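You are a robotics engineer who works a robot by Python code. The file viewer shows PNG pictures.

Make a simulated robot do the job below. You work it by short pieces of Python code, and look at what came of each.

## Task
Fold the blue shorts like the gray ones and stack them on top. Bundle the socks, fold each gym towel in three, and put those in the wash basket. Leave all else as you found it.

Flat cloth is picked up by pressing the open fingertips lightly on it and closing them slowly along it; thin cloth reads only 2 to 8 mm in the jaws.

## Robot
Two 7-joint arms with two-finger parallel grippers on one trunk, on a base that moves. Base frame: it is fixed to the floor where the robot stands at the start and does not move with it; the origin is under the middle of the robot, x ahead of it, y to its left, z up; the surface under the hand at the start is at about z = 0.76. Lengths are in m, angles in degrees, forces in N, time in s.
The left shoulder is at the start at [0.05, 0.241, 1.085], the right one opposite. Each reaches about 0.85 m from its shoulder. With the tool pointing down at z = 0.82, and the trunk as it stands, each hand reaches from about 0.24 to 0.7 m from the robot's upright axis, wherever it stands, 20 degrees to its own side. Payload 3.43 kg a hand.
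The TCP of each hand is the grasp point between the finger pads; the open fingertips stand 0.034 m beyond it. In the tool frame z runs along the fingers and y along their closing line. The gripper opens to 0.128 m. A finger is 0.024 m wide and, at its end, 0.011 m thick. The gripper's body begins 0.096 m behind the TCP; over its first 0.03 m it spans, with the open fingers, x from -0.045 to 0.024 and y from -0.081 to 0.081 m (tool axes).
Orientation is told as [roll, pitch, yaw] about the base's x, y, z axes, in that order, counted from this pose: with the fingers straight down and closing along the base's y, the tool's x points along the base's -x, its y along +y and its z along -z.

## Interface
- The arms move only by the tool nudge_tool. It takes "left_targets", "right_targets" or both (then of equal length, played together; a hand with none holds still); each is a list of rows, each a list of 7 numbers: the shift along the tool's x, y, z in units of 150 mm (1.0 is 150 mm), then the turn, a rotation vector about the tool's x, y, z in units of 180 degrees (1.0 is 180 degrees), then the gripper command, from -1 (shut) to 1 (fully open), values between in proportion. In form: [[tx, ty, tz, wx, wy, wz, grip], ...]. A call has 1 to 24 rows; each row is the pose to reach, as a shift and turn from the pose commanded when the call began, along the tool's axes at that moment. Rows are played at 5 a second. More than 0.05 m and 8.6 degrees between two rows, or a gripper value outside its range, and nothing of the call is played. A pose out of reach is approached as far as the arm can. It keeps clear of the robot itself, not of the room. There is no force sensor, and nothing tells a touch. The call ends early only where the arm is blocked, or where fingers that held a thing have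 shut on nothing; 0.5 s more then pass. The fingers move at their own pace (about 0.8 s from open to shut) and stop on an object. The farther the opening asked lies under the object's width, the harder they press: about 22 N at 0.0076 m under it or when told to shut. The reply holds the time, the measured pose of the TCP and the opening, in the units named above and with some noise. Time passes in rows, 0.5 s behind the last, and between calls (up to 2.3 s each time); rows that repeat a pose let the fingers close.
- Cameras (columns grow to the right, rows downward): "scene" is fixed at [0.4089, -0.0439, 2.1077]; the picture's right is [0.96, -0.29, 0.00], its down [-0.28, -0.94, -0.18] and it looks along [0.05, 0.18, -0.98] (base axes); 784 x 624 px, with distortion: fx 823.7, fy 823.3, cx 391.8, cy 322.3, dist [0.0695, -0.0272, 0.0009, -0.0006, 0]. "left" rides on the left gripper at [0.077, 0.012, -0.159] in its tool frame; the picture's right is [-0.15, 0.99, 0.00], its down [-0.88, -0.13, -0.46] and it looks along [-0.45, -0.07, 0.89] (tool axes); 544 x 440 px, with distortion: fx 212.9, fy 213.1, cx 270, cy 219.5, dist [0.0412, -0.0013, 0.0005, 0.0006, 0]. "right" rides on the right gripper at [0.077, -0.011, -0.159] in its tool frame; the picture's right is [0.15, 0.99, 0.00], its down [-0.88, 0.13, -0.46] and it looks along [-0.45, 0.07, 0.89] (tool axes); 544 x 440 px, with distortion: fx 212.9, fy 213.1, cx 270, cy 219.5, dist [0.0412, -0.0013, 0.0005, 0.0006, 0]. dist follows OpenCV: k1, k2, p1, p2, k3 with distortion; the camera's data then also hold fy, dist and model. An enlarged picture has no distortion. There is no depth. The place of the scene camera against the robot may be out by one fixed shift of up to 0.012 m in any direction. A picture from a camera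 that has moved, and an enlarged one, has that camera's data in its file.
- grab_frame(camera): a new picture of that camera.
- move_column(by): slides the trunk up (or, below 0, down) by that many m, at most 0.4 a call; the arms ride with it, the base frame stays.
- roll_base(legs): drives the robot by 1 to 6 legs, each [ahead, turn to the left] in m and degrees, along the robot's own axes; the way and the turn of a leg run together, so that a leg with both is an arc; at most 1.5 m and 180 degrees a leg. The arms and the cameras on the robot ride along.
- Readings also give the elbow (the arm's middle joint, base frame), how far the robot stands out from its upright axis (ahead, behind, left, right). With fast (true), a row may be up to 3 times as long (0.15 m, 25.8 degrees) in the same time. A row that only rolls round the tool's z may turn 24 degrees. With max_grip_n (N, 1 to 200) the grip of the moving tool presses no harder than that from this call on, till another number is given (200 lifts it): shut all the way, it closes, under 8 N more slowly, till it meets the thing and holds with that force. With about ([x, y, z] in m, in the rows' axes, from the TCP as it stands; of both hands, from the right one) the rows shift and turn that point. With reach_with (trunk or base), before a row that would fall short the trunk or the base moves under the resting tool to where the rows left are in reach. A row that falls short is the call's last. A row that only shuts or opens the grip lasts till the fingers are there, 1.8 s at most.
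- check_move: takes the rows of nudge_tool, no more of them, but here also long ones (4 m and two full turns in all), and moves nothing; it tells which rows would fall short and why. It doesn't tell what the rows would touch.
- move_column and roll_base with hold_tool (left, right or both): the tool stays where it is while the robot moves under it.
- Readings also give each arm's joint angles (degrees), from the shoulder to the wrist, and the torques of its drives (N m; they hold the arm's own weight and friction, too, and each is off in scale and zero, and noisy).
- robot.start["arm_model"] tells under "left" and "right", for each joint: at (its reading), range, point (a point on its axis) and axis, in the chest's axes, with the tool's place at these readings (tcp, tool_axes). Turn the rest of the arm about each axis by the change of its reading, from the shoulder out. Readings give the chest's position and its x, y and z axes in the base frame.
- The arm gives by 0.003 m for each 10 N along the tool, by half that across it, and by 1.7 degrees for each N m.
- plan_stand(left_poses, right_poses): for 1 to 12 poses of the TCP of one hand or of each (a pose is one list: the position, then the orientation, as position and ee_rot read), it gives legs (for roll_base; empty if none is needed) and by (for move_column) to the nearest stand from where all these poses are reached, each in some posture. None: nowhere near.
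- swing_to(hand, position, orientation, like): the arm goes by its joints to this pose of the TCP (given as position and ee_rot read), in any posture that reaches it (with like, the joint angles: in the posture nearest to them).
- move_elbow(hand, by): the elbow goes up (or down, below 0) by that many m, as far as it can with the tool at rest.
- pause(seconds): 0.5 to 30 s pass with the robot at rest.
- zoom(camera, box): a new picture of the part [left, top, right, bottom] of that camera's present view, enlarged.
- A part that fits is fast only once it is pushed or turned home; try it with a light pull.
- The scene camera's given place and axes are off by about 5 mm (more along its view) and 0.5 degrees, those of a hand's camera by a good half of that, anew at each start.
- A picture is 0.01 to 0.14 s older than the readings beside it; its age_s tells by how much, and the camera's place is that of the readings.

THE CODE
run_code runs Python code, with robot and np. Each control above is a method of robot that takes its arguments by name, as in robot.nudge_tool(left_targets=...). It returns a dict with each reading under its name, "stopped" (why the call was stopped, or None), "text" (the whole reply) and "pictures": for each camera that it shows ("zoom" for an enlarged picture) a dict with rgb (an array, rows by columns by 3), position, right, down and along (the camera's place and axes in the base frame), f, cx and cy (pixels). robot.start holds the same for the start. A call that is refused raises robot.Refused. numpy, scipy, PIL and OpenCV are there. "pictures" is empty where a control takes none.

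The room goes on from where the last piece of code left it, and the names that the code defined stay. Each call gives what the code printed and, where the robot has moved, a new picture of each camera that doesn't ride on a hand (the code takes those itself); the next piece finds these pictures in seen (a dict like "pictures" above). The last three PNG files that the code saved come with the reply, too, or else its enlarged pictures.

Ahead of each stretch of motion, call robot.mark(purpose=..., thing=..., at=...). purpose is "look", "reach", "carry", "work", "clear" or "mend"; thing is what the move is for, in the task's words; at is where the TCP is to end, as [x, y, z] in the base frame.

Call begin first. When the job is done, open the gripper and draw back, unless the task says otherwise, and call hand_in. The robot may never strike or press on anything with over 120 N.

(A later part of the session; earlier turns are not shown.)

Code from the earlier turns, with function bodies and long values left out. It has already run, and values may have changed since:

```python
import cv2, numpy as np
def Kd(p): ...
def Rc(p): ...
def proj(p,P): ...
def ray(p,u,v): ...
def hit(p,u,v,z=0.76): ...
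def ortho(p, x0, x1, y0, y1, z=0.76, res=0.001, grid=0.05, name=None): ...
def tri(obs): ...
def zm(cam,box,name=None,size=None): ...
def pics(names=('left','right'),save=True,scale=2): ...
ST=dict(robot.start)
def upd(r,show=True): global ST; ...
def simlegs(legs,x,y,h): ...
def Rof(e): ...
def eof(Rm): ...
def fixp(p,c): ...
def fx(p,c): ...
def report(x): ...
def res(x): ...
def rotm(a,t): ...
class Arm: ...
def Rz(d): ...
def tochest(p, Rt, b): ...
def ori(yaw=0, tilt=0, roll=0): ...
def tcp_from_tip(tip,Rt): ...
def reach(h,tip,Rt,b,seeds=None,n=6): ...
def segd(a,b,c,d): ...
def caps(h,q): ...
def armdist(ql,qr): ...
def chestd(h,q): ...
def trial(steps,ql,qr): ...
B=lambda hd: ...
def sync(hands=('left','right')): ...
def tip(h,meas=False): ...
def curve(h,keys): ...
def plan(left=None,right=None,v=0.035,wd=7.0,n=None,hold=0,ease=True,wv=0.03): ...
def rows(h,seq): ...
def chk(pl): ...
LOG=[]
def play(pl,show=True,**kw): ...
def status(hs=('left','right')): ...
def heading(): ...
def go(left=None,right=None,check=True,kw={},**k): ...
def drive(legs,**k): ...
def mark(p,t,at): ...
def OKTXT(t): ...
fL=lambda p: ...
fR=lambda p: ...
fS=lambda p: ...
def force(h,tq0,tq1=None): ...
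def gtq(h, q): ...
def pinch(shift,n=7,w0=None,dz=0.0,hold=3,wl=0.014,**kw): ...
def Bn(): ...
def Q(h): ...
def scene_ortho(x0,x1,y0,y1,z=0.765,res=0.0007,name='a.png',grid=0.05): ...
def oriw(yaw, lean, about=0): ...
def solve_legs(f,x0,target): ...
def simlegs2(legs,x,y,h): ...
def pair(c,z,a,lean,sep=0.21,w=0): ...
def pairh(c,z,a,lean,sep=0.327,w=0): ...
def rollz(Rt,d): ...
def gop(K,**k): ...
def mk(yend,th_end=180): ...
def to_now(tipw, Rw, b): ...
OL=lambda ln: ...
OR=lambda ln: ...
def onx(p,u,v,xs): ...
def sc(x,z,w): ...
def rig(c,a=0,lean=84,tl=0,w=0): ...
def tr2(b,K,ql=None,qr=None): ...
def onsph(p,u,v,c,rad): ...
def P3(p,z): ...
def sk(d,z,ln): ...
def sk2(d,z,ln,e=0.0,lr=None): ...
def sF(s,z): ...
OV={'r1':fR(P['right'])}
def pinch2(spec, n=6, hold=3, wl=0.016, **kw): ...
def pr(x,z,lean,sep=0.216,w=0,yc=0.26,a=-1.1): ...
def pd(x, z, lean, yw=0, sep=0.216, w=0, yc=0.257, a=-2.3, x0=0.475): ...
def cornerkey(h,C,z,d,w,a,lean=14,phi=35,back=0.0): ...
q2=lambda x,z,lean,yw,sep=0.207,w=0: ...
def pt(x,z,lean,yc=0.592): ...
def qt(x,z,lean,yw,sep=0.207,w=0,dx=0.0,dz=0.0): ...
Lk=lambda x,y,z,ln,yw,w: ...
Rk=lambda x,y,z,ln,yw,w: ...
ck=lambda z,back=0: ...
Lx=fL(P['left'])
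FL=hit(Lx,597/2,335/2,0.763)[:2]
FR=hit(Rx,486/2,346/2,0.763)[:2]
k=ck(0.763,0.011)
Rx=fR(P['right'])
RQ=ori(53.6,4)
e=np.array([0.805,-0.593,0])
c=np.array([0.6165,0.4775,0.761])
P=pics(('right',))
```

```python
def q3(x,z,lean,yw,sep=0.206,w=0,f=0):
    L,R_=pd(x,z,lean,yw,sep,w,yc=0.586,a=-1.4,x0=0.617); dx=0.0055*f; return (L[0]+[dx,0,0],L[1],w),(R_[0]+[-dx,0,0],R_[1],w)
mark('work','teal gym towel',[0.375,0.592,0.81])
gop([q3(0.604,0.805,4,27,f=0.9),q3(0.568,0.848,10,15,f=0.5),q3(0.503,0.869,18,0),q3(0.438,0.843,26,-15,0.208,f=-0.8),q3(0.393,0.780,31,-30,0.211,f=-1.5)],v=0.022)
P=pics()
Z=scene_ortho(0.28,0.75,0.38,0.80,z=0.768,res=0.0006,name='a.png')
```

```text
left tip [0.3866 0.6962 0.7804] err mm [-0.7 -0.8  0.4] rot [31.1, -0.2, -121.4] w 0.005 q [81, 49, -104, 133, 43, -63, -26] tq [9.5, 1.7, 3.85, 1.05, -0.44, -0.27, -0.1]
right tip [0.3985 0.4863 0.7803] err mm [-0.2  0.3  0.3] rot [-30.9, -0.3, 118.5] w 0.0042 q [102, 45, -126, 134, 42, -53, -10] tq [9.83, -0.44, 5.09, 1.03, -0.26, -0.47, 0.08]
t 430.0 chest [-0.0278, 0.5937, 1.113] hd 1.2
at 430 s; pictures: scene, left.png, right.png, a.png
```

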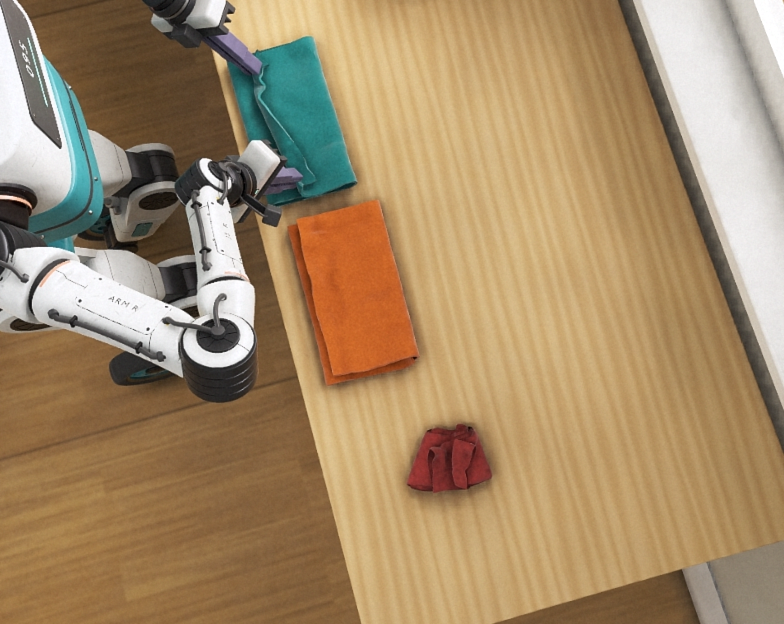

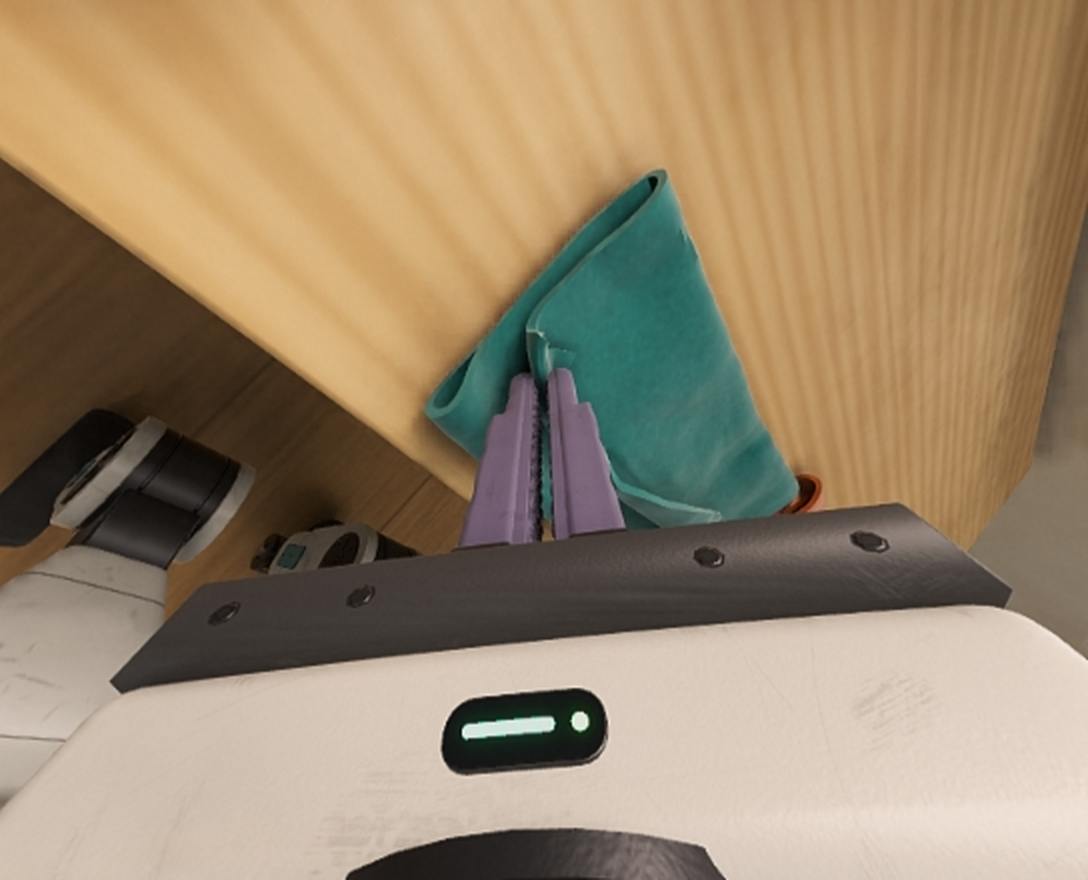

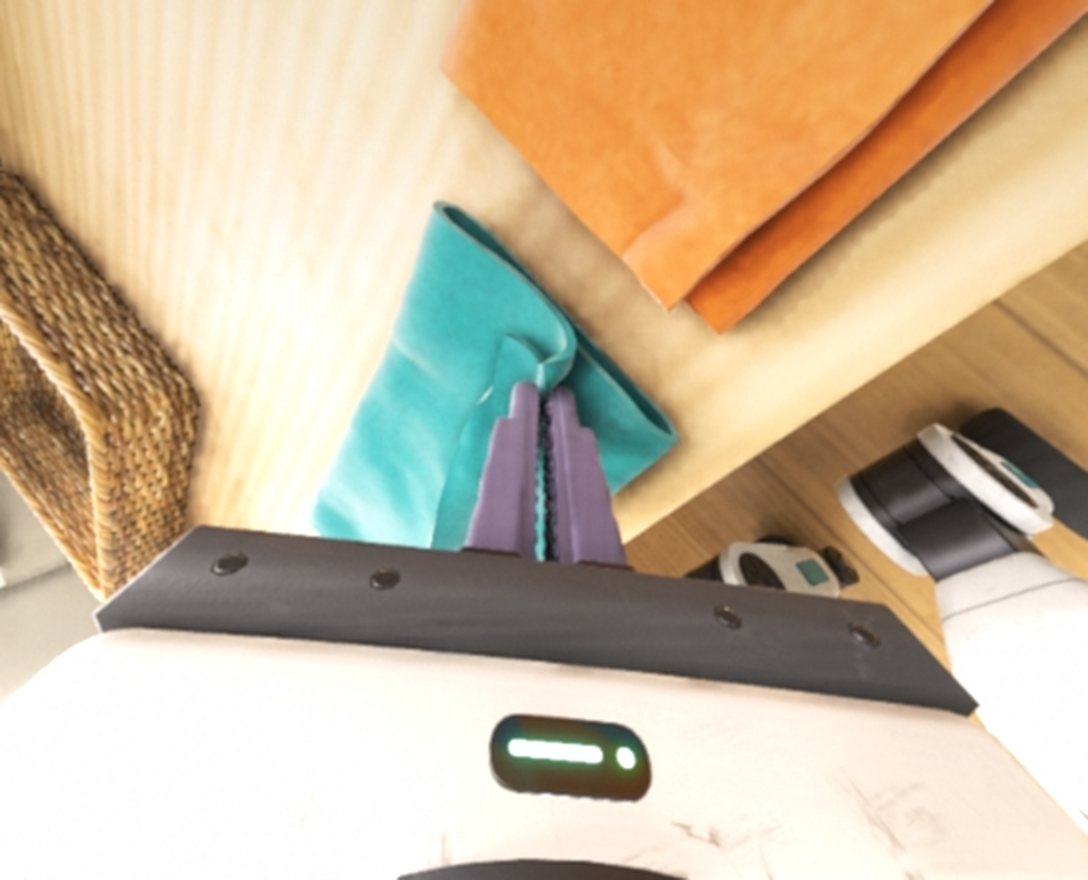

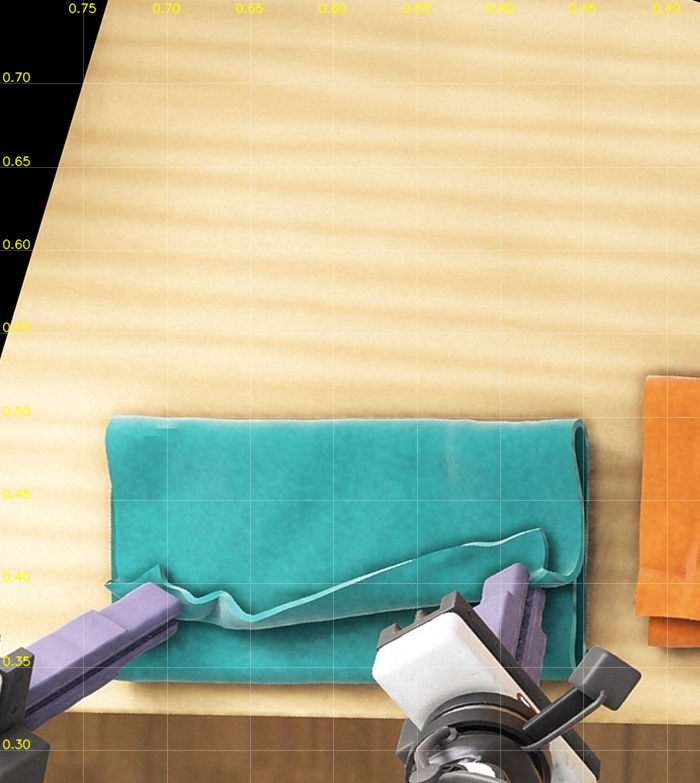

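```python
b=Bn(); b4=(*simlegs2([[-0.20,0]],*b[:3]),b[3]); print(b4)
ql=np.array(ST['left_joint angles']);qr=np.array(ST['right_joint angles'])
def flat(x,z,lean,w,yc=0.592,sep=0.19,a=-1.1): return pair((x,yc),z,a,lean,sep,w)
KK=[q3(0.393,0.780,31,-30,0.211,f=-1.5),q3(0.335,0.772,45,-22,0.211,f=-1.5),q3(0.32,0.79,60,-15,0.22,f=-1.5),q3(0.27,0.785,60,-10,0.22),flat(0.255,0.765,80,0.06),flat(0.312,0.757,84,0.05),flat(0.33,0.95,60,0)]
ql,qr=trial([(b4,k[0][:2],k[1][:2]) for k in KK],ql,qr)
# what I used for the shorts
for r in LOG:
    e=r.get('left_ee_rot')
    if e and 70<e[0]<100: print(r['clock'],(np.array(r['left_position'])+0.034*Rof(e)[:,2]).round(3),e,r['left_grip_width'],r['left_joint angles'],r['chest position'])
```

```text
(np.float64(-0.2277561366949691), np.float64(0.5895115160233286), np.float64(1.2), 1.113)
hd 1.2 L [0.39 0.7  0.78] [ 81  34 -96  88  68 -51 -61] 0.0 R [0.4  0.49 0.78] [  95   32 -116   88   75  -41  -51] 0.0 (np.float64(0.149), 'bar', 'bar') (np.float64(0.238), 'fore') (np.float64(0.24), 'fore') span 0.211
hd 1.2 L [0.33 0.7  0.77] [ 65  45 -88 112  29 -53 -30] 0.0 R [0.34 0.49 0.77] [  79   44 -105  112   27  -51  -14] 0.0 (np.float64(0.159), 'fing', 'fing') (np.float64(0.183), 'fore') (np.float64(0.188), 'fore') span 0.211
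hd 1.2 L [0.31 0.7  0.79] [ 51  47 -85 121  -4 -58 -12] 0.0 R [0.33 0.48 0.79] [  67   45 -103  120   -4  -64    4] 0.0 (np.float64(0.166), 'fing', 'fing') (np.float64(0.13), 'fore') (np.float64(0.134), 'fore') span 0.22
hd 1.2 L [0.27 0.7  0.78] [ 46  46 -86 127 -11 -70  -8] 0.0 R [0.27 0.48 0.78] [  61   43 -105  128  -10  -80    8] 0.0 (np.float64(0.164), 'fing', 'fing') (np.float64(0.085), 'fore') (np.float64(0.076), 'fore') span 0.22
hd 1.2 L [0.26 0.69 0.76] [ 34  32 -95 112 -49 -84  10] 0.0 R [0.25 0.5  0.76] [  48   28 -112  112  -39  -99   20] 0.0 (np.float64(0.1), 'bar', 'bar') (np.float64(0.032), 'fore') (np.float64(0.028), 'fore') span 0.19
hd 1.2 L [0.31 0.69 0.76] [ 37  29 -94 100 -50 -78  16] 0.0 R [0.31 0.5  0.76] [  50   26 -111  101  -39  -92   25] 0.0 (np.float64(0.1), 'bar', 'bar') (np.float64(0.074), 'fore') (np.float64(0.082), 'fore') span 0.19
hd 1.2 L [0.33 0.69 0.95] [ 63  30 -69 125  14 -96 -18] 0.0 R [0.33 0.5  0.95] [ 75  33 -81 127  20 -98  -5] 0.0 (np.float64(0.1), 'bar', 'bar') (np.float64(0.136), 'fore') (np.float64(0.133), 'fore') span 0.19
141.9 [0.295 0.635 0.78 ] [72.3, -0.1, -91.1] 0.0103 [72.8, 39.9, -123.1, 124.9, -16.2, -97.0, 29.6] [-0.2469, 0.5245, 1.0865]
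144.1 [0.295 0.635 0.781] [72.2, -0.1, -91.1] 0.0103 [72.9, 39.9, -123.0, 125.0, -16.0, -96.9, 29.5] [-0.247, 0.5246, 1.0863]
183.0 [0.235 0.446 0.745] [83.8, 0.0, -102.1] 0.0984 [16.7, 15.1, -77.8, 101.1, -64.1, -73.0, -1.8] [-0.2402, 0.5183, 1.084]
185.0 [0.327 0.414 0.741] [83.8, 0.0, -102.0] 0.1096 [25.6, 8.1, -72.1, 84.9, -58.2, -63.5, 1.2] [-0.2402, 0.5183, 1.0847]
188.3 [0.292 0.422 0.768] [83.9, -0.2, -102.2] 0.0151 [23.2, 10.9, -73.4, 96.0, -57.2, -68.7, -4.7] [-0.2402, 0.5183, 1.0833]
194.0 [0.292 0.422 0.768] [83.9, -0.2, -102.3] 0.0056 [23.2, 10.9, -73.4, 96.0, -57.2, -68.7, -4.7] [-0.2403, 0.5183, 1.0833]
at 430 s; pictures: none, as the robot has not moved
```

```python
mark('work','teal gym towel',[0.32,0.592,0.80])
drive([[-0.21,0]],hold_tool='both')
gop([q3(0.391,0.7725,31,-30,0.211,f=-1.5)],n=2,ease=False)
gop([q3(0.362,0.7725,31,-30,0.211,f=-1.5)],v=0.008,ease=False)
P=pics()
Z=scene_ortho(0.24,0.60,0.38,0.80,z=0.768,res=0.0006,name='a.png')
```

```text
stopped None
left tip [0.3835 0.6977 0.7799] err mm [0. 0. 0.] rot [31.1, -0.2, -121.2] w 0.005 q [84, 33, -100, 85, 72, -48, -62] tq [14.82, 1.13, 5.04, -0.36, -0.34, -0.09, -0.1]
right tip [0.3964 0.4874 0.7803] err mm [0. 0. 0.] rot [-30.9, -0.3, 118.7] w 0.0042 q [100, 29, -124, 85, 82, -35, -52] tq [15.73, 0.76, 5.13, -1.72, -0.31, -0.17, 0.06]
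t 434.8 chest [-0.2406, 0.5888, 1.1143] hd 1.4
left tip [0.3847 0.6964 0.7752] err mm [-0.6 -0.6  2.7] rot [31.2, -0.2, -121.3] w 0.005 q [83, 32, -100, 84, 71, -48, -63] tq [13.78, 1.0, 4.36, 0.21, -0.33, 0.12, -0.01]
right tip [0.3964 0.4873 0.7741] err mm [-0.2  1.2  1.6] rot [-31.1, -0.3, 118.7] w 0.004 q [99, 28, -124, 85, 81, -34, -52] tq [13.98, 1.33, 4.92, -1.66, -0.32, -0.32, 0.16]
t 435.7 chest [-0.2414, 0.5889, 1.1144] hd 1.4
left tip [0.3569 0.6967 0.7751] err mm [ 0.6 -1.   2.6] rot [31.4, 0.0, -121.3] w 0.0051 q [83, 36, -100, 92, 66, -48, -56] tq [12.3, 1.16, 3.87, -0.21, 0.09, -0.45, -0.14]
right tip [0.3681 0.4871 0.7741] err mm [0.4 0.4 1.6] rot [-31.1, -0.2, 118.7] w 0.004 q [98, 32, -122, 93, 72, -37, -44] tq [13.11, -0.06, 4.59, 0.09, 0.04, -0.47, -0.02]
t 436.8 chest [-0.2411, 0.5888, 1.1137] hd 1.4
at 437 s; pictures: scene, left.png, right.png, a.png
```

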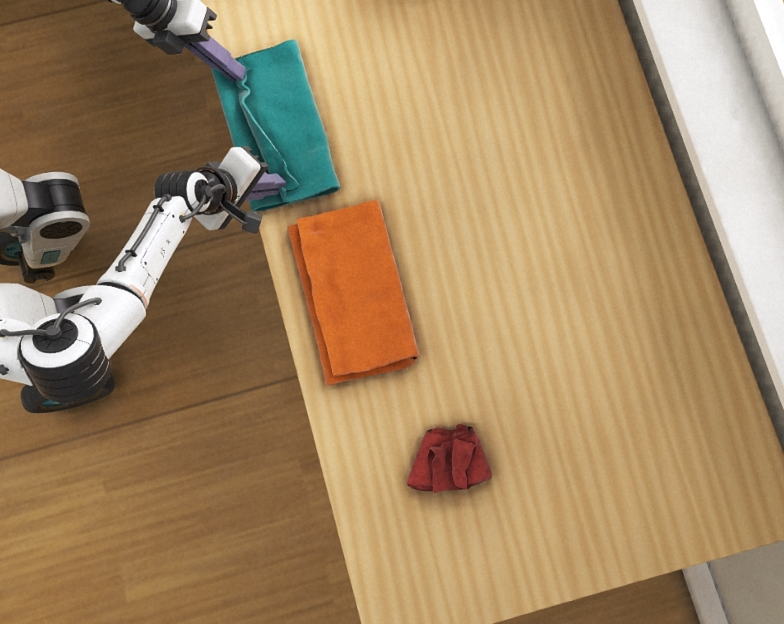

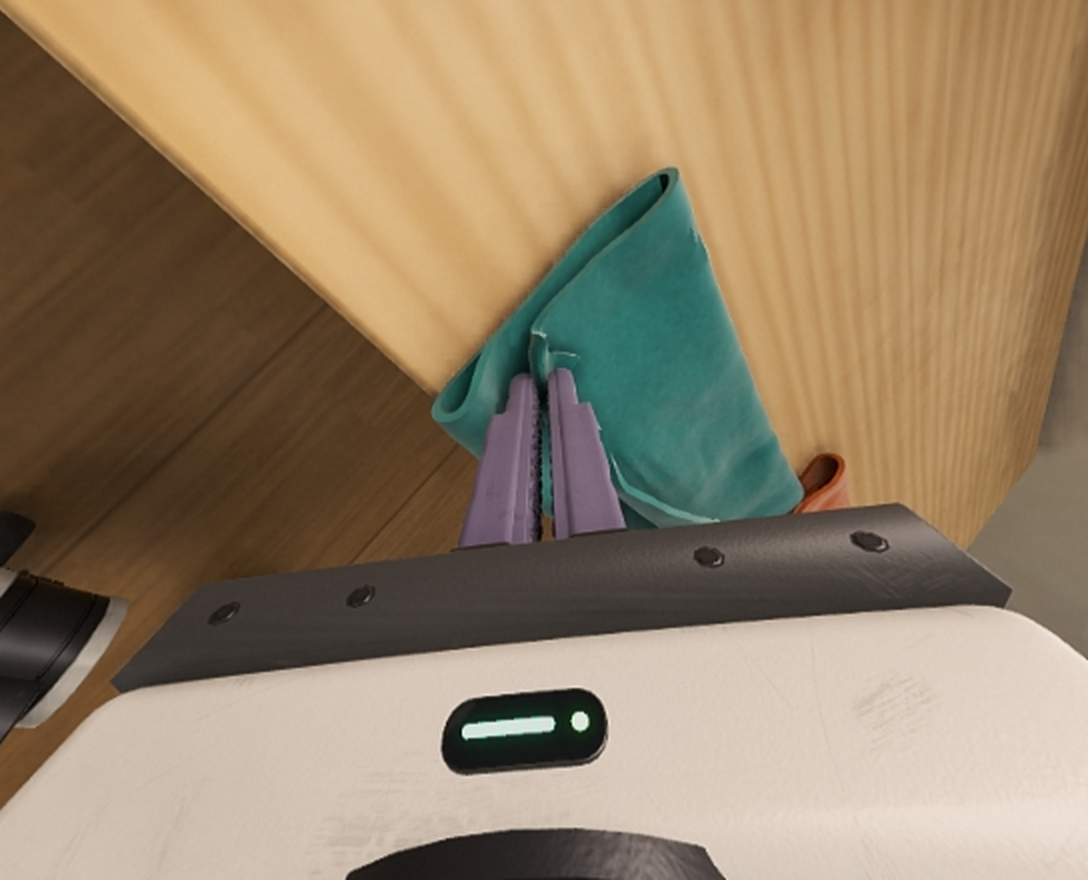

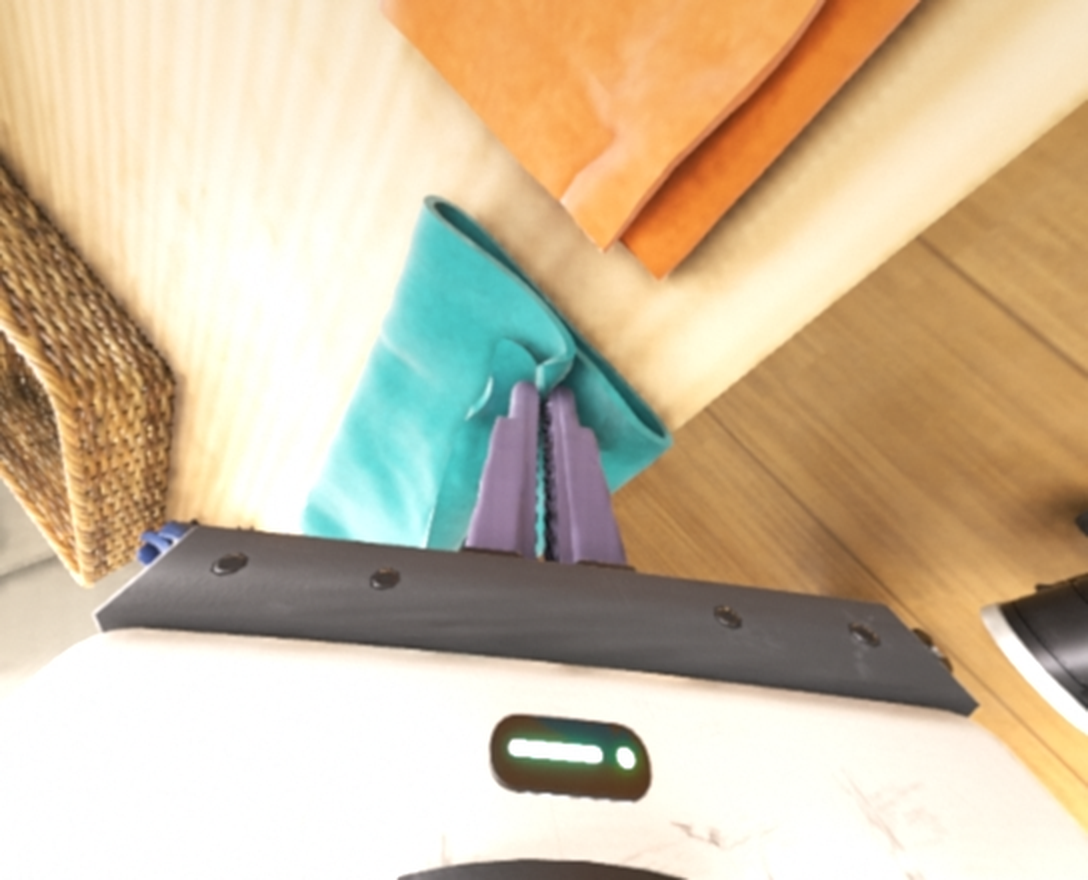

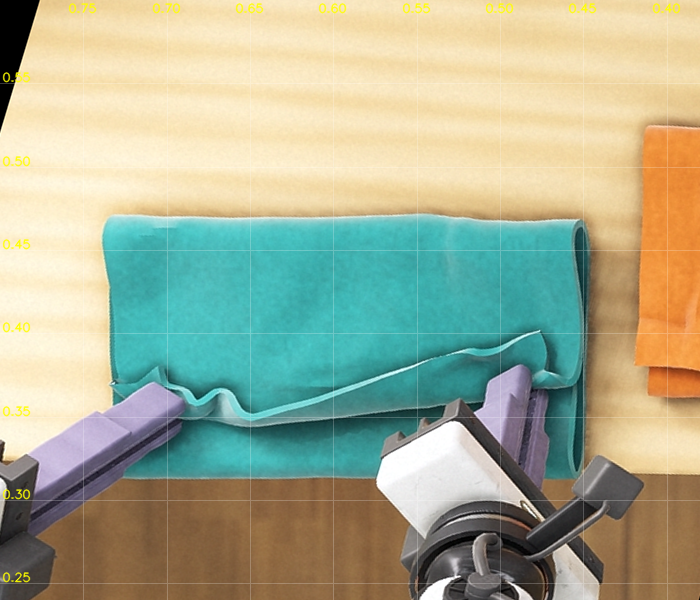

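```python
gop([q3(0.333,0.7725,31,-30,0.211,f=-1.5)],v=0.008,ease=False)
gop([q3(0.332,0.780,45,-33,0.212,f=-1.5),q3(0.329,0.787,60,-36,0.213,f=-1.5)],v=0.012)
P=pics()
Z=scene_ortho(0.24,0.60,0.38,0.80,z=0.768,res=0.0006,name='a.png')
```

```text
left tip [0.3282 0.6973 0.7747] err mm [ 0.9 -1.2  2.2] rot [31.4, -0.1, -121.3] w 0.0051 q [83, 39, -100, 100, 62, -50, -51] tq [11.79, 1.13, 3.94, 0.37, 0.13, -0.42, -0.11]
right tip [0.3388 0.4878 0.7741] err mm [0.1 0.4 1.6] rot [-31.1, -0.2, 118.7] w 0.004 q [99, 35, -122, 100, 66, -39, -37] tq [12.41, 1.14, 4.91, 0.2, 0.11, -0.48, -0.04]
t 438.0 chest [-0.2411, 0.5888, 1.1138] hd 1.4
left tip [0.3229 0.6988 0.7873] err mm [-0.5 -0.7  0.3] rot [59.7, 0.1, -127.3] w 0.0048 q [59, 54, -89, 110, 16, -24, -34] tq [10.83, 3.29, 5.72, 1.7, -0.44, 0.39, 0.0]
right tip [0.3349 0.4867 0.787 ] err mm [0.2 0.1 0. ] rot [-59.9, -0.2, 124.6] w 0.004 q [71, 54, -104, 111, 0, -28, -9] tq [12.14, 2.36, 6.27, 1.54, -0.31, -0.23, 0.0]
t 439.6 chest [-0.2408, 0.5888, 1.1138] hd 1.4
at 440 s; pictures: scene, left.png, right.png, a.png
```

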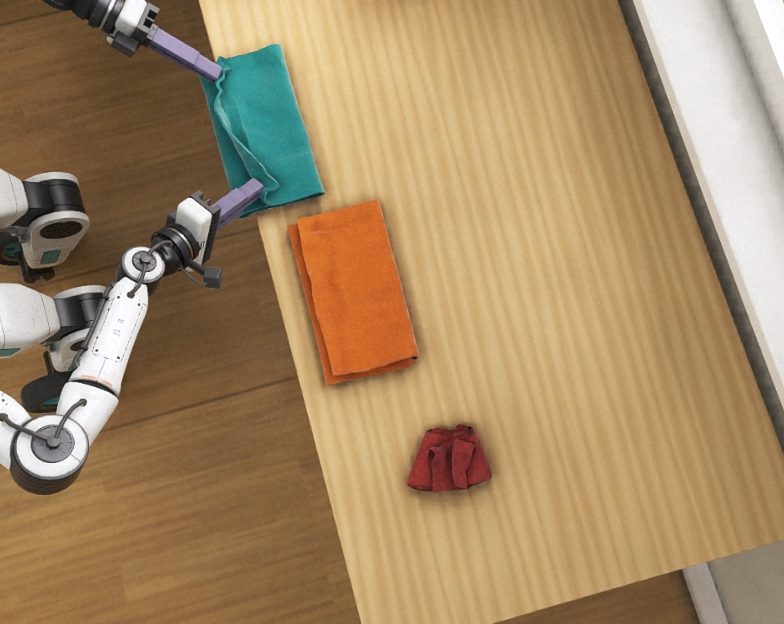

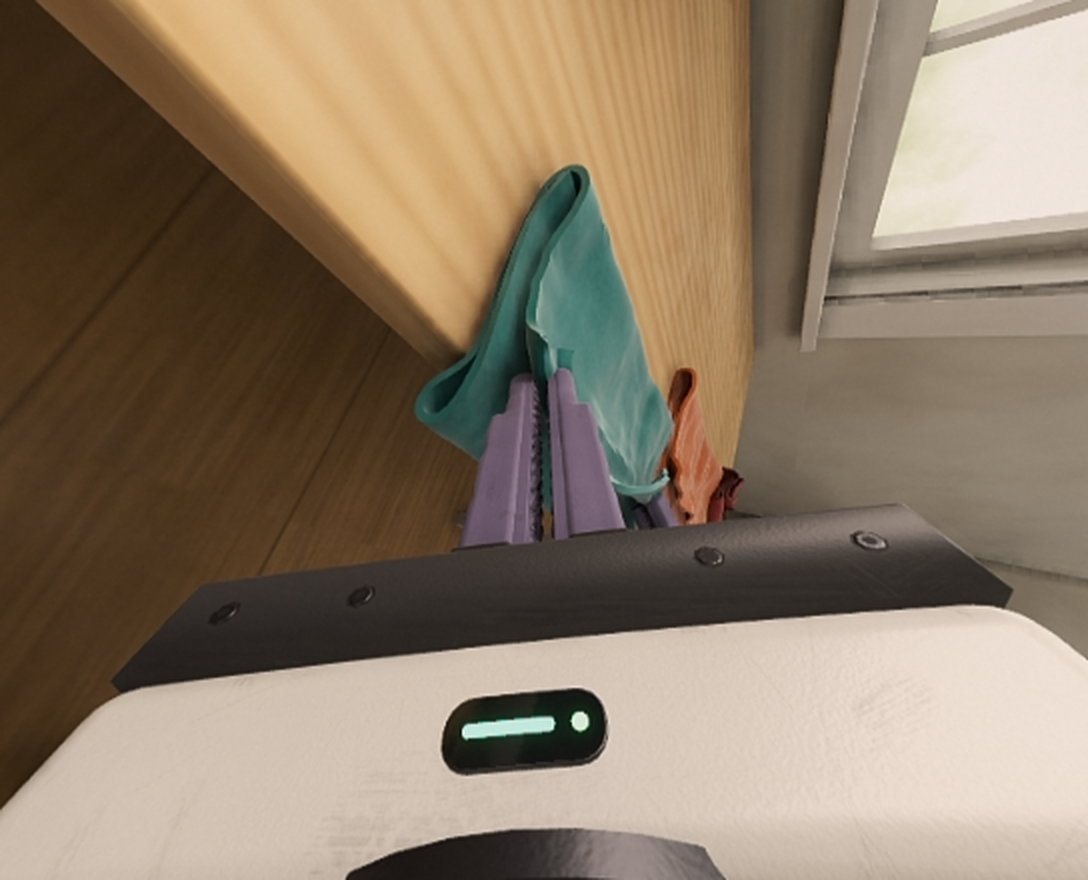

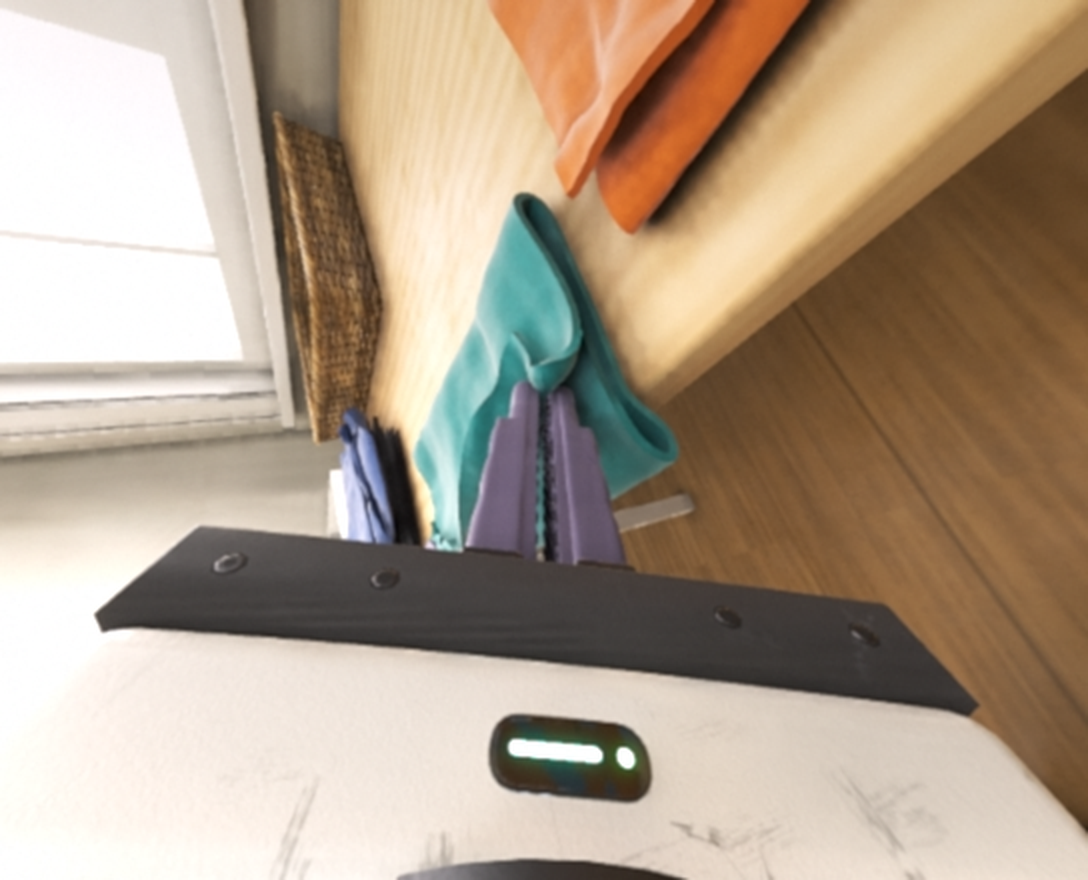

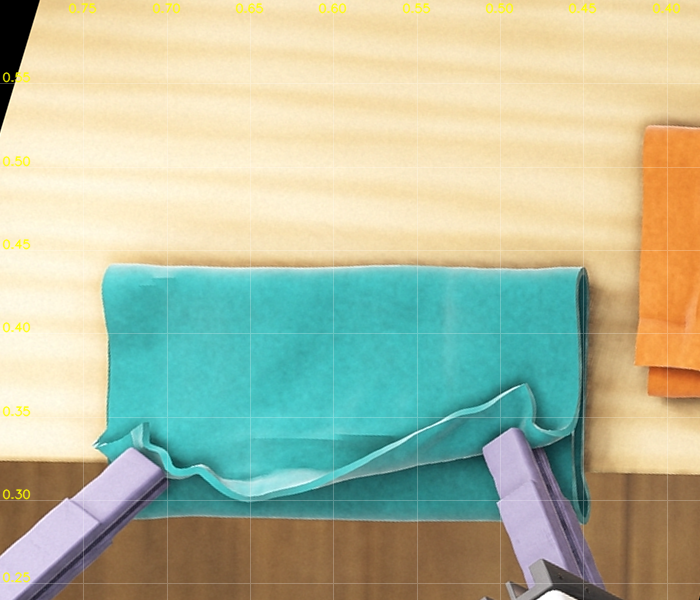

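```python
mark('reach','teal gym towel',[0.275,0.592,0.765])
gop([q3(0.325,0.790,59,-36,0.218,0.017,f=-1.5),q3(0.305,0.789,57,-34,0.238,0.018,f=-1.5),q3(0.275,0.783,58,-28,0.255,0.02,f=-1)],v=0.012,wv=0.008,ease=False)
gop([q3(0.252,0.778,68,-16,0.235,0.04),flat(0.252,0.760,82,0.06)],v=0.02)
P=pics()
Z=scene_ortho(0.24,0.60,0.38,0.80,z=0.768,res=0.0006,name='a.png')
```

```text
left tip [0.2722 0.7218 0.7831] err mm [-0.4 -0.1  0.1] rot [58.0, 0.2, -119.5] w 0.0208 q [50, 59, -84, 122, 4, -38, -23] tq [9.67, 3.97, 4.82, 3.47, -0.41, 0.47, -0.06]
right tip [0.2774 0.4669 0.7835] err mm [0.  0.  0.5] rot [-57.9, 0.0, 116.7] w 0.0199 q [67, 58, -104, 125, -5, -45, -4] tq [10.58, 1.35, 5.77, 3.6, -0.54, 0.1, -0.03]
t 441.7 chest [-0.2408, 0.5888, 1.114] hd 1.4
left tip [0.2534 0.6869 0.7598] err mm [-0.5 -0.1 -0.2] rot [82.1, 0.0, -91.1] w 0.0607 q [21, 31, -80, 108, -58, -73, 6] tq [6.92, 0.69, 2.6, 5.5, -0.98, 0.02, -0.05]
right tip [0.2504 0.4975 0.7602] err mm [0.2 0.5 0.2] rot [-82.1, 0.0, 88.8] w 0.0601 q [39, 29, -102, 108, -48, -92, 16] tq [8.67, 0.97, 4.48, 5.35, -1.0, -0.34, 0.02]
t 443.9 chest [-0.2408, 0.5888, 1.1139] hd 1.4
at 444 s; pictures: scene, left.png, right.png, a.png
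```

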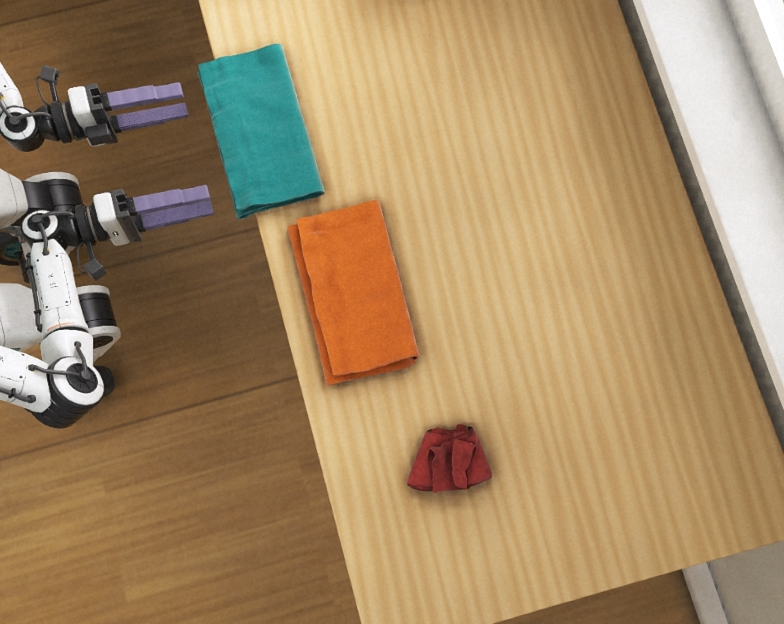

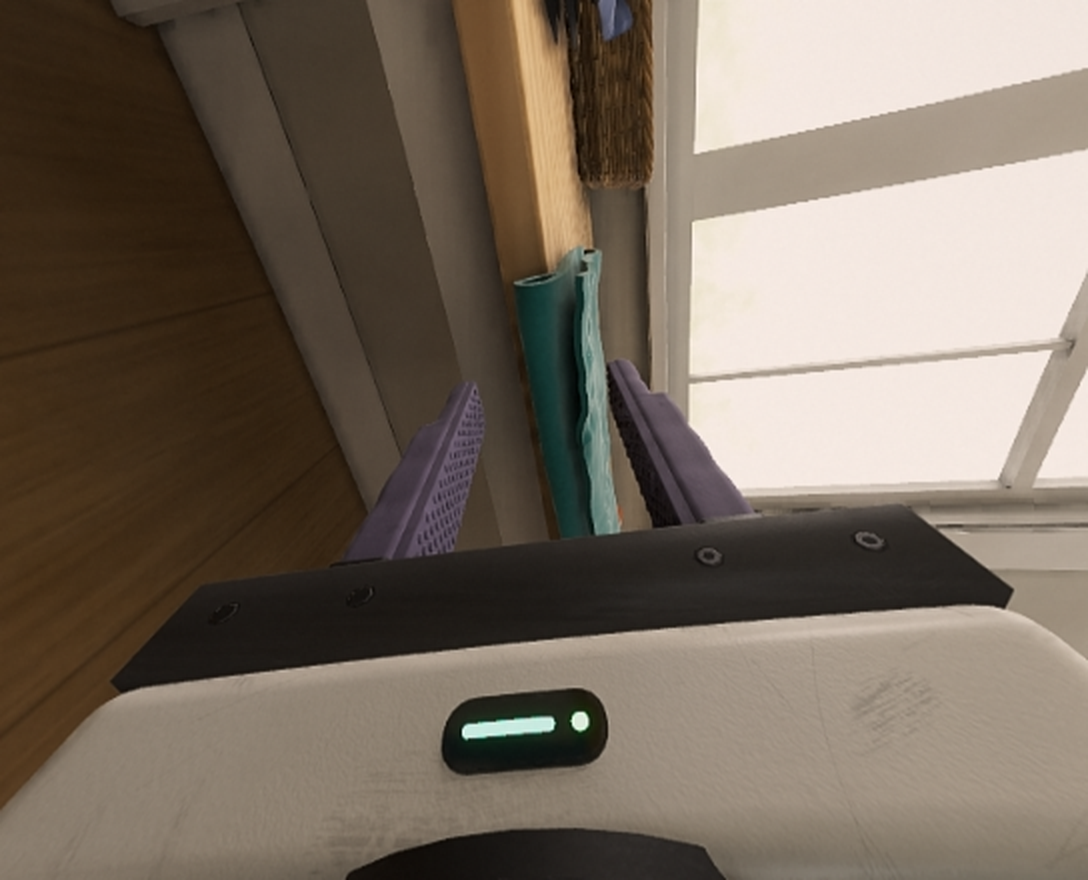

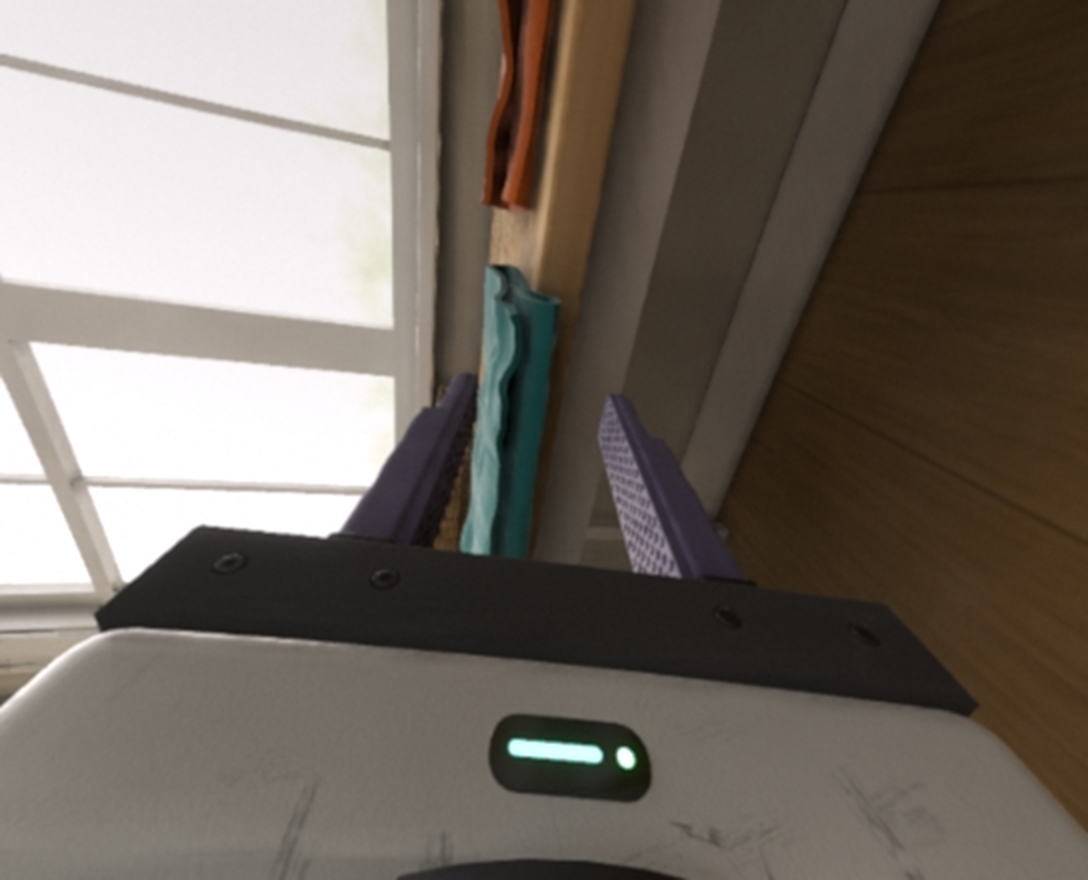

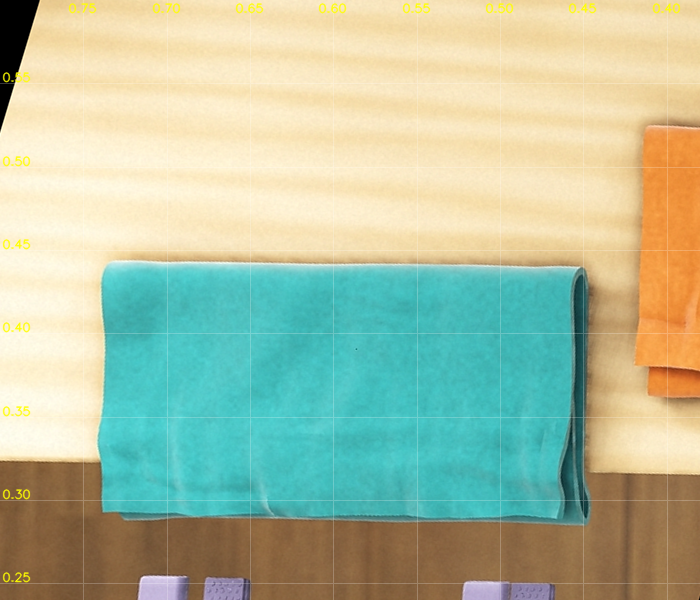

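```python
fl=lambda x,z,lean,w: flat(x,z,lean,w,yc=0.594,sep=0.196)
gop([fl(0.30,0.761,83,0.056),fl(0.3145,0.761,83,0.052)],v=0.02)
gop([fl(0.315,0.766,83,0.03),fl(0.315,0.768,83,0.014)],n=4,ease=False,kw=dict(max_grip_n=22))
gop([fl(0.315,0.768,83,0)],n=1,hold=2,ease=False)
P=pics()
```

```text
left tip [0.316  0.6922 0.7613] err mm [-0.3  0.2  0.3] rot [82.9, -0.1, -90.9] w 0.0517 q [27, 28, -77, 100, -54, -67, 8] tq [8.37, 0.69, 3.35, 5.15, -1.02, -0.09, -0.02]
right tip [0.3125 0.496  0.7611] err mm [-0.1  0.   0.1] rot [-82.7, 0.1, 88.7] w 0.0512 q [42, 28, -98, 100, -43, -84, 18] tq [9.9, 0.12, 5.28, 4.36, -0.9, -0.5, 0.1]
t 445.7 chest [-0.2408, 0.5888, 1.114] hd 1.4
left tip [0.3167 0.6925 0.7679] err mm [-0.2  0.5 -0.1] rot [82.8, -0.1, -91.0] w 0.0149 q [27, 29, -77, 101, -53, -67, 7] tq [9.23, 0.72, 3.52, 5.23, -0.94, 0.0, -0.03]
right tip [0.3131 0.4959 0.7679] err mm [-0.  -0.1 -0.1] rot [-82.7, 0.2, 88.7] w 0.0137 q [44, 29, -98, 102, -42, -85, 17] tq [10.9, 0.94, 5.21, 4.57, -0.98, -0.55, 0.05]
t 446.8 chest [-0.2408, 0.5888, 1.1141] hd 1.4
left tip [0.3168 0.6921 0.7682] err mm [-0.   0.2  0.2] rot [82.9, -0.1, -91.1] w 0.0106 q [27, 29, -77, 101, -53, -67, 7] tq [8.78, 0.49, 3.35, 4.85, -0.98, -0.17, -0.03]
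right tip [0.3133 0.4959 0.7679] err mm [ 0.2 -0.1 -0.1] rot [-82.6, 0.2, 88.7] w 0.0078 q [44, 29, -98, 102, -42, -85, 17] tq [9.71, 1.27, 5.08, 3.92, -1.01, -0.56, 0.1]
t 448.0 chest [-0.2408, 0.5888, 1.1141] hd 1.4
at 448 s; pictures: scene, left.png, right.png
```

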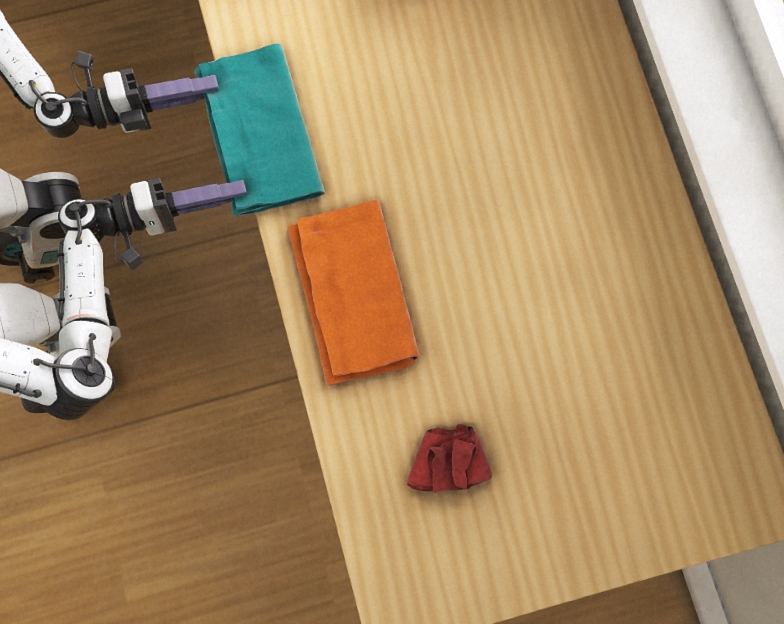

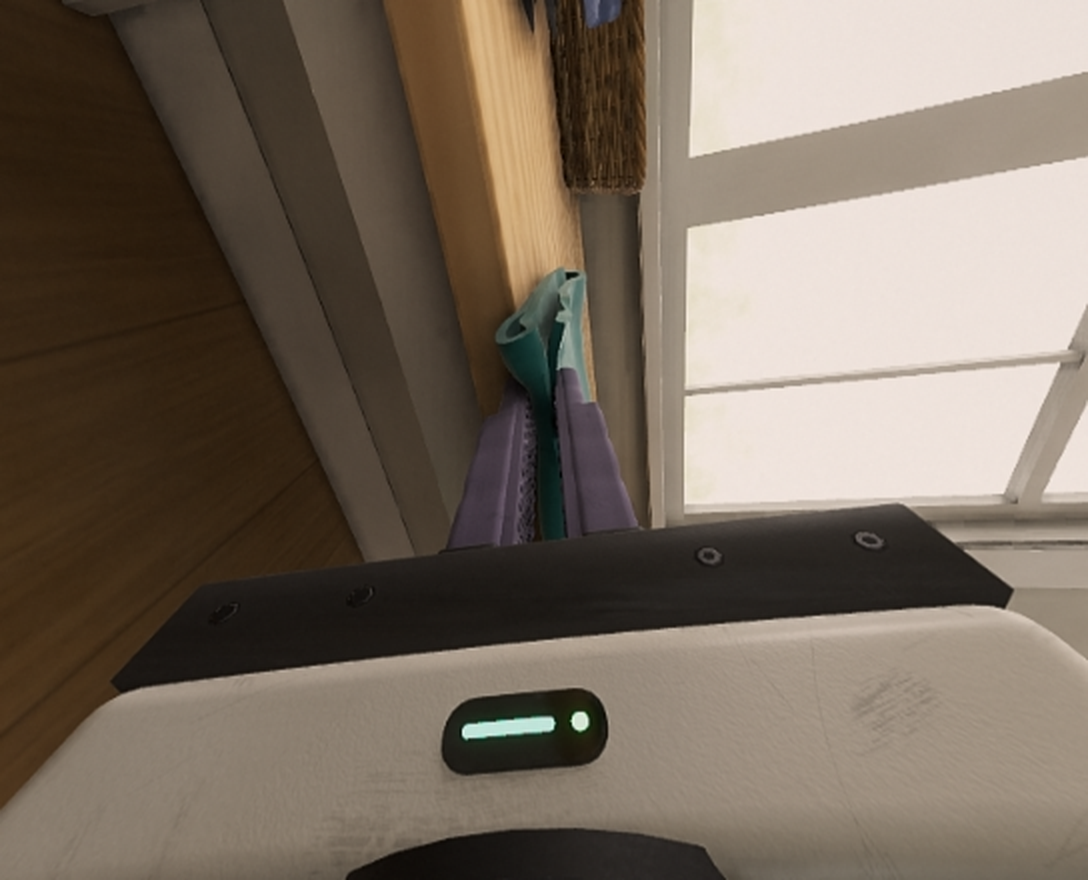

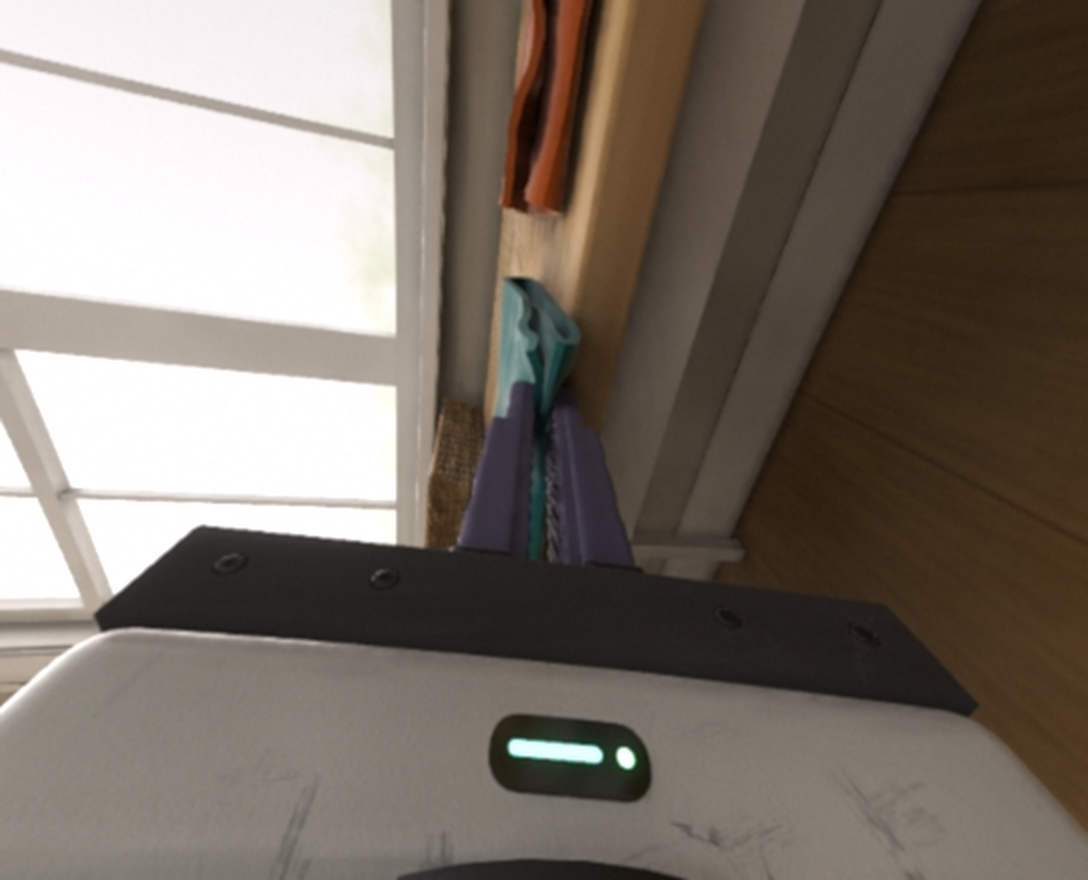

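```python
mark('carry','teal gym towel',[0.72,0.975,0.81])
gop([fl(0.32,0.80,80,0),fl(0.37,0.88,62,0),fl(0.36,0.98,50,0),fl(0.32,1.09,45,0)],v=0.028)
P=pics()
legs=solve_legs(lambda x:[[x[0],x[1]],[x[2],x[3]]],[0.14,48,0.32,-36],[0.113,0.855,12]); print(legs,simlegs2(legs[:1],*Bn()[:3]))
```

```text
left tip [0.3213 0.6923 1.0903] err mm [-0.5  0.4  0.3] rot [45.0, 0.0, -91.1] w 0.0106 q [85, 21, -51, 108, 48, -112, -30] tq [13.46, -0.38, 4.53, 0.21, -0.72, 0.41, -0.03]
right tip [0.3176 0.4965 1.0899] err mm [-0.5  0.5 -0.1] rot [-45.0, -0.2, 89.1] w 0.0076 q [97, 28, -65, 110, 59, -106, -18] tq [13.71, -0.28, 6.59, -0.66, -0.77, -0.02, 0.02]
t 451.3 chest [-0.2407, 0.5888, 1.1139] hd 1.4
[[-0.567, 47.33], [1.0055, -36.73]] [-0.73982529  0.35536432 48.73      ]
at 452 s; pictures: scene, left.png, right.png
```

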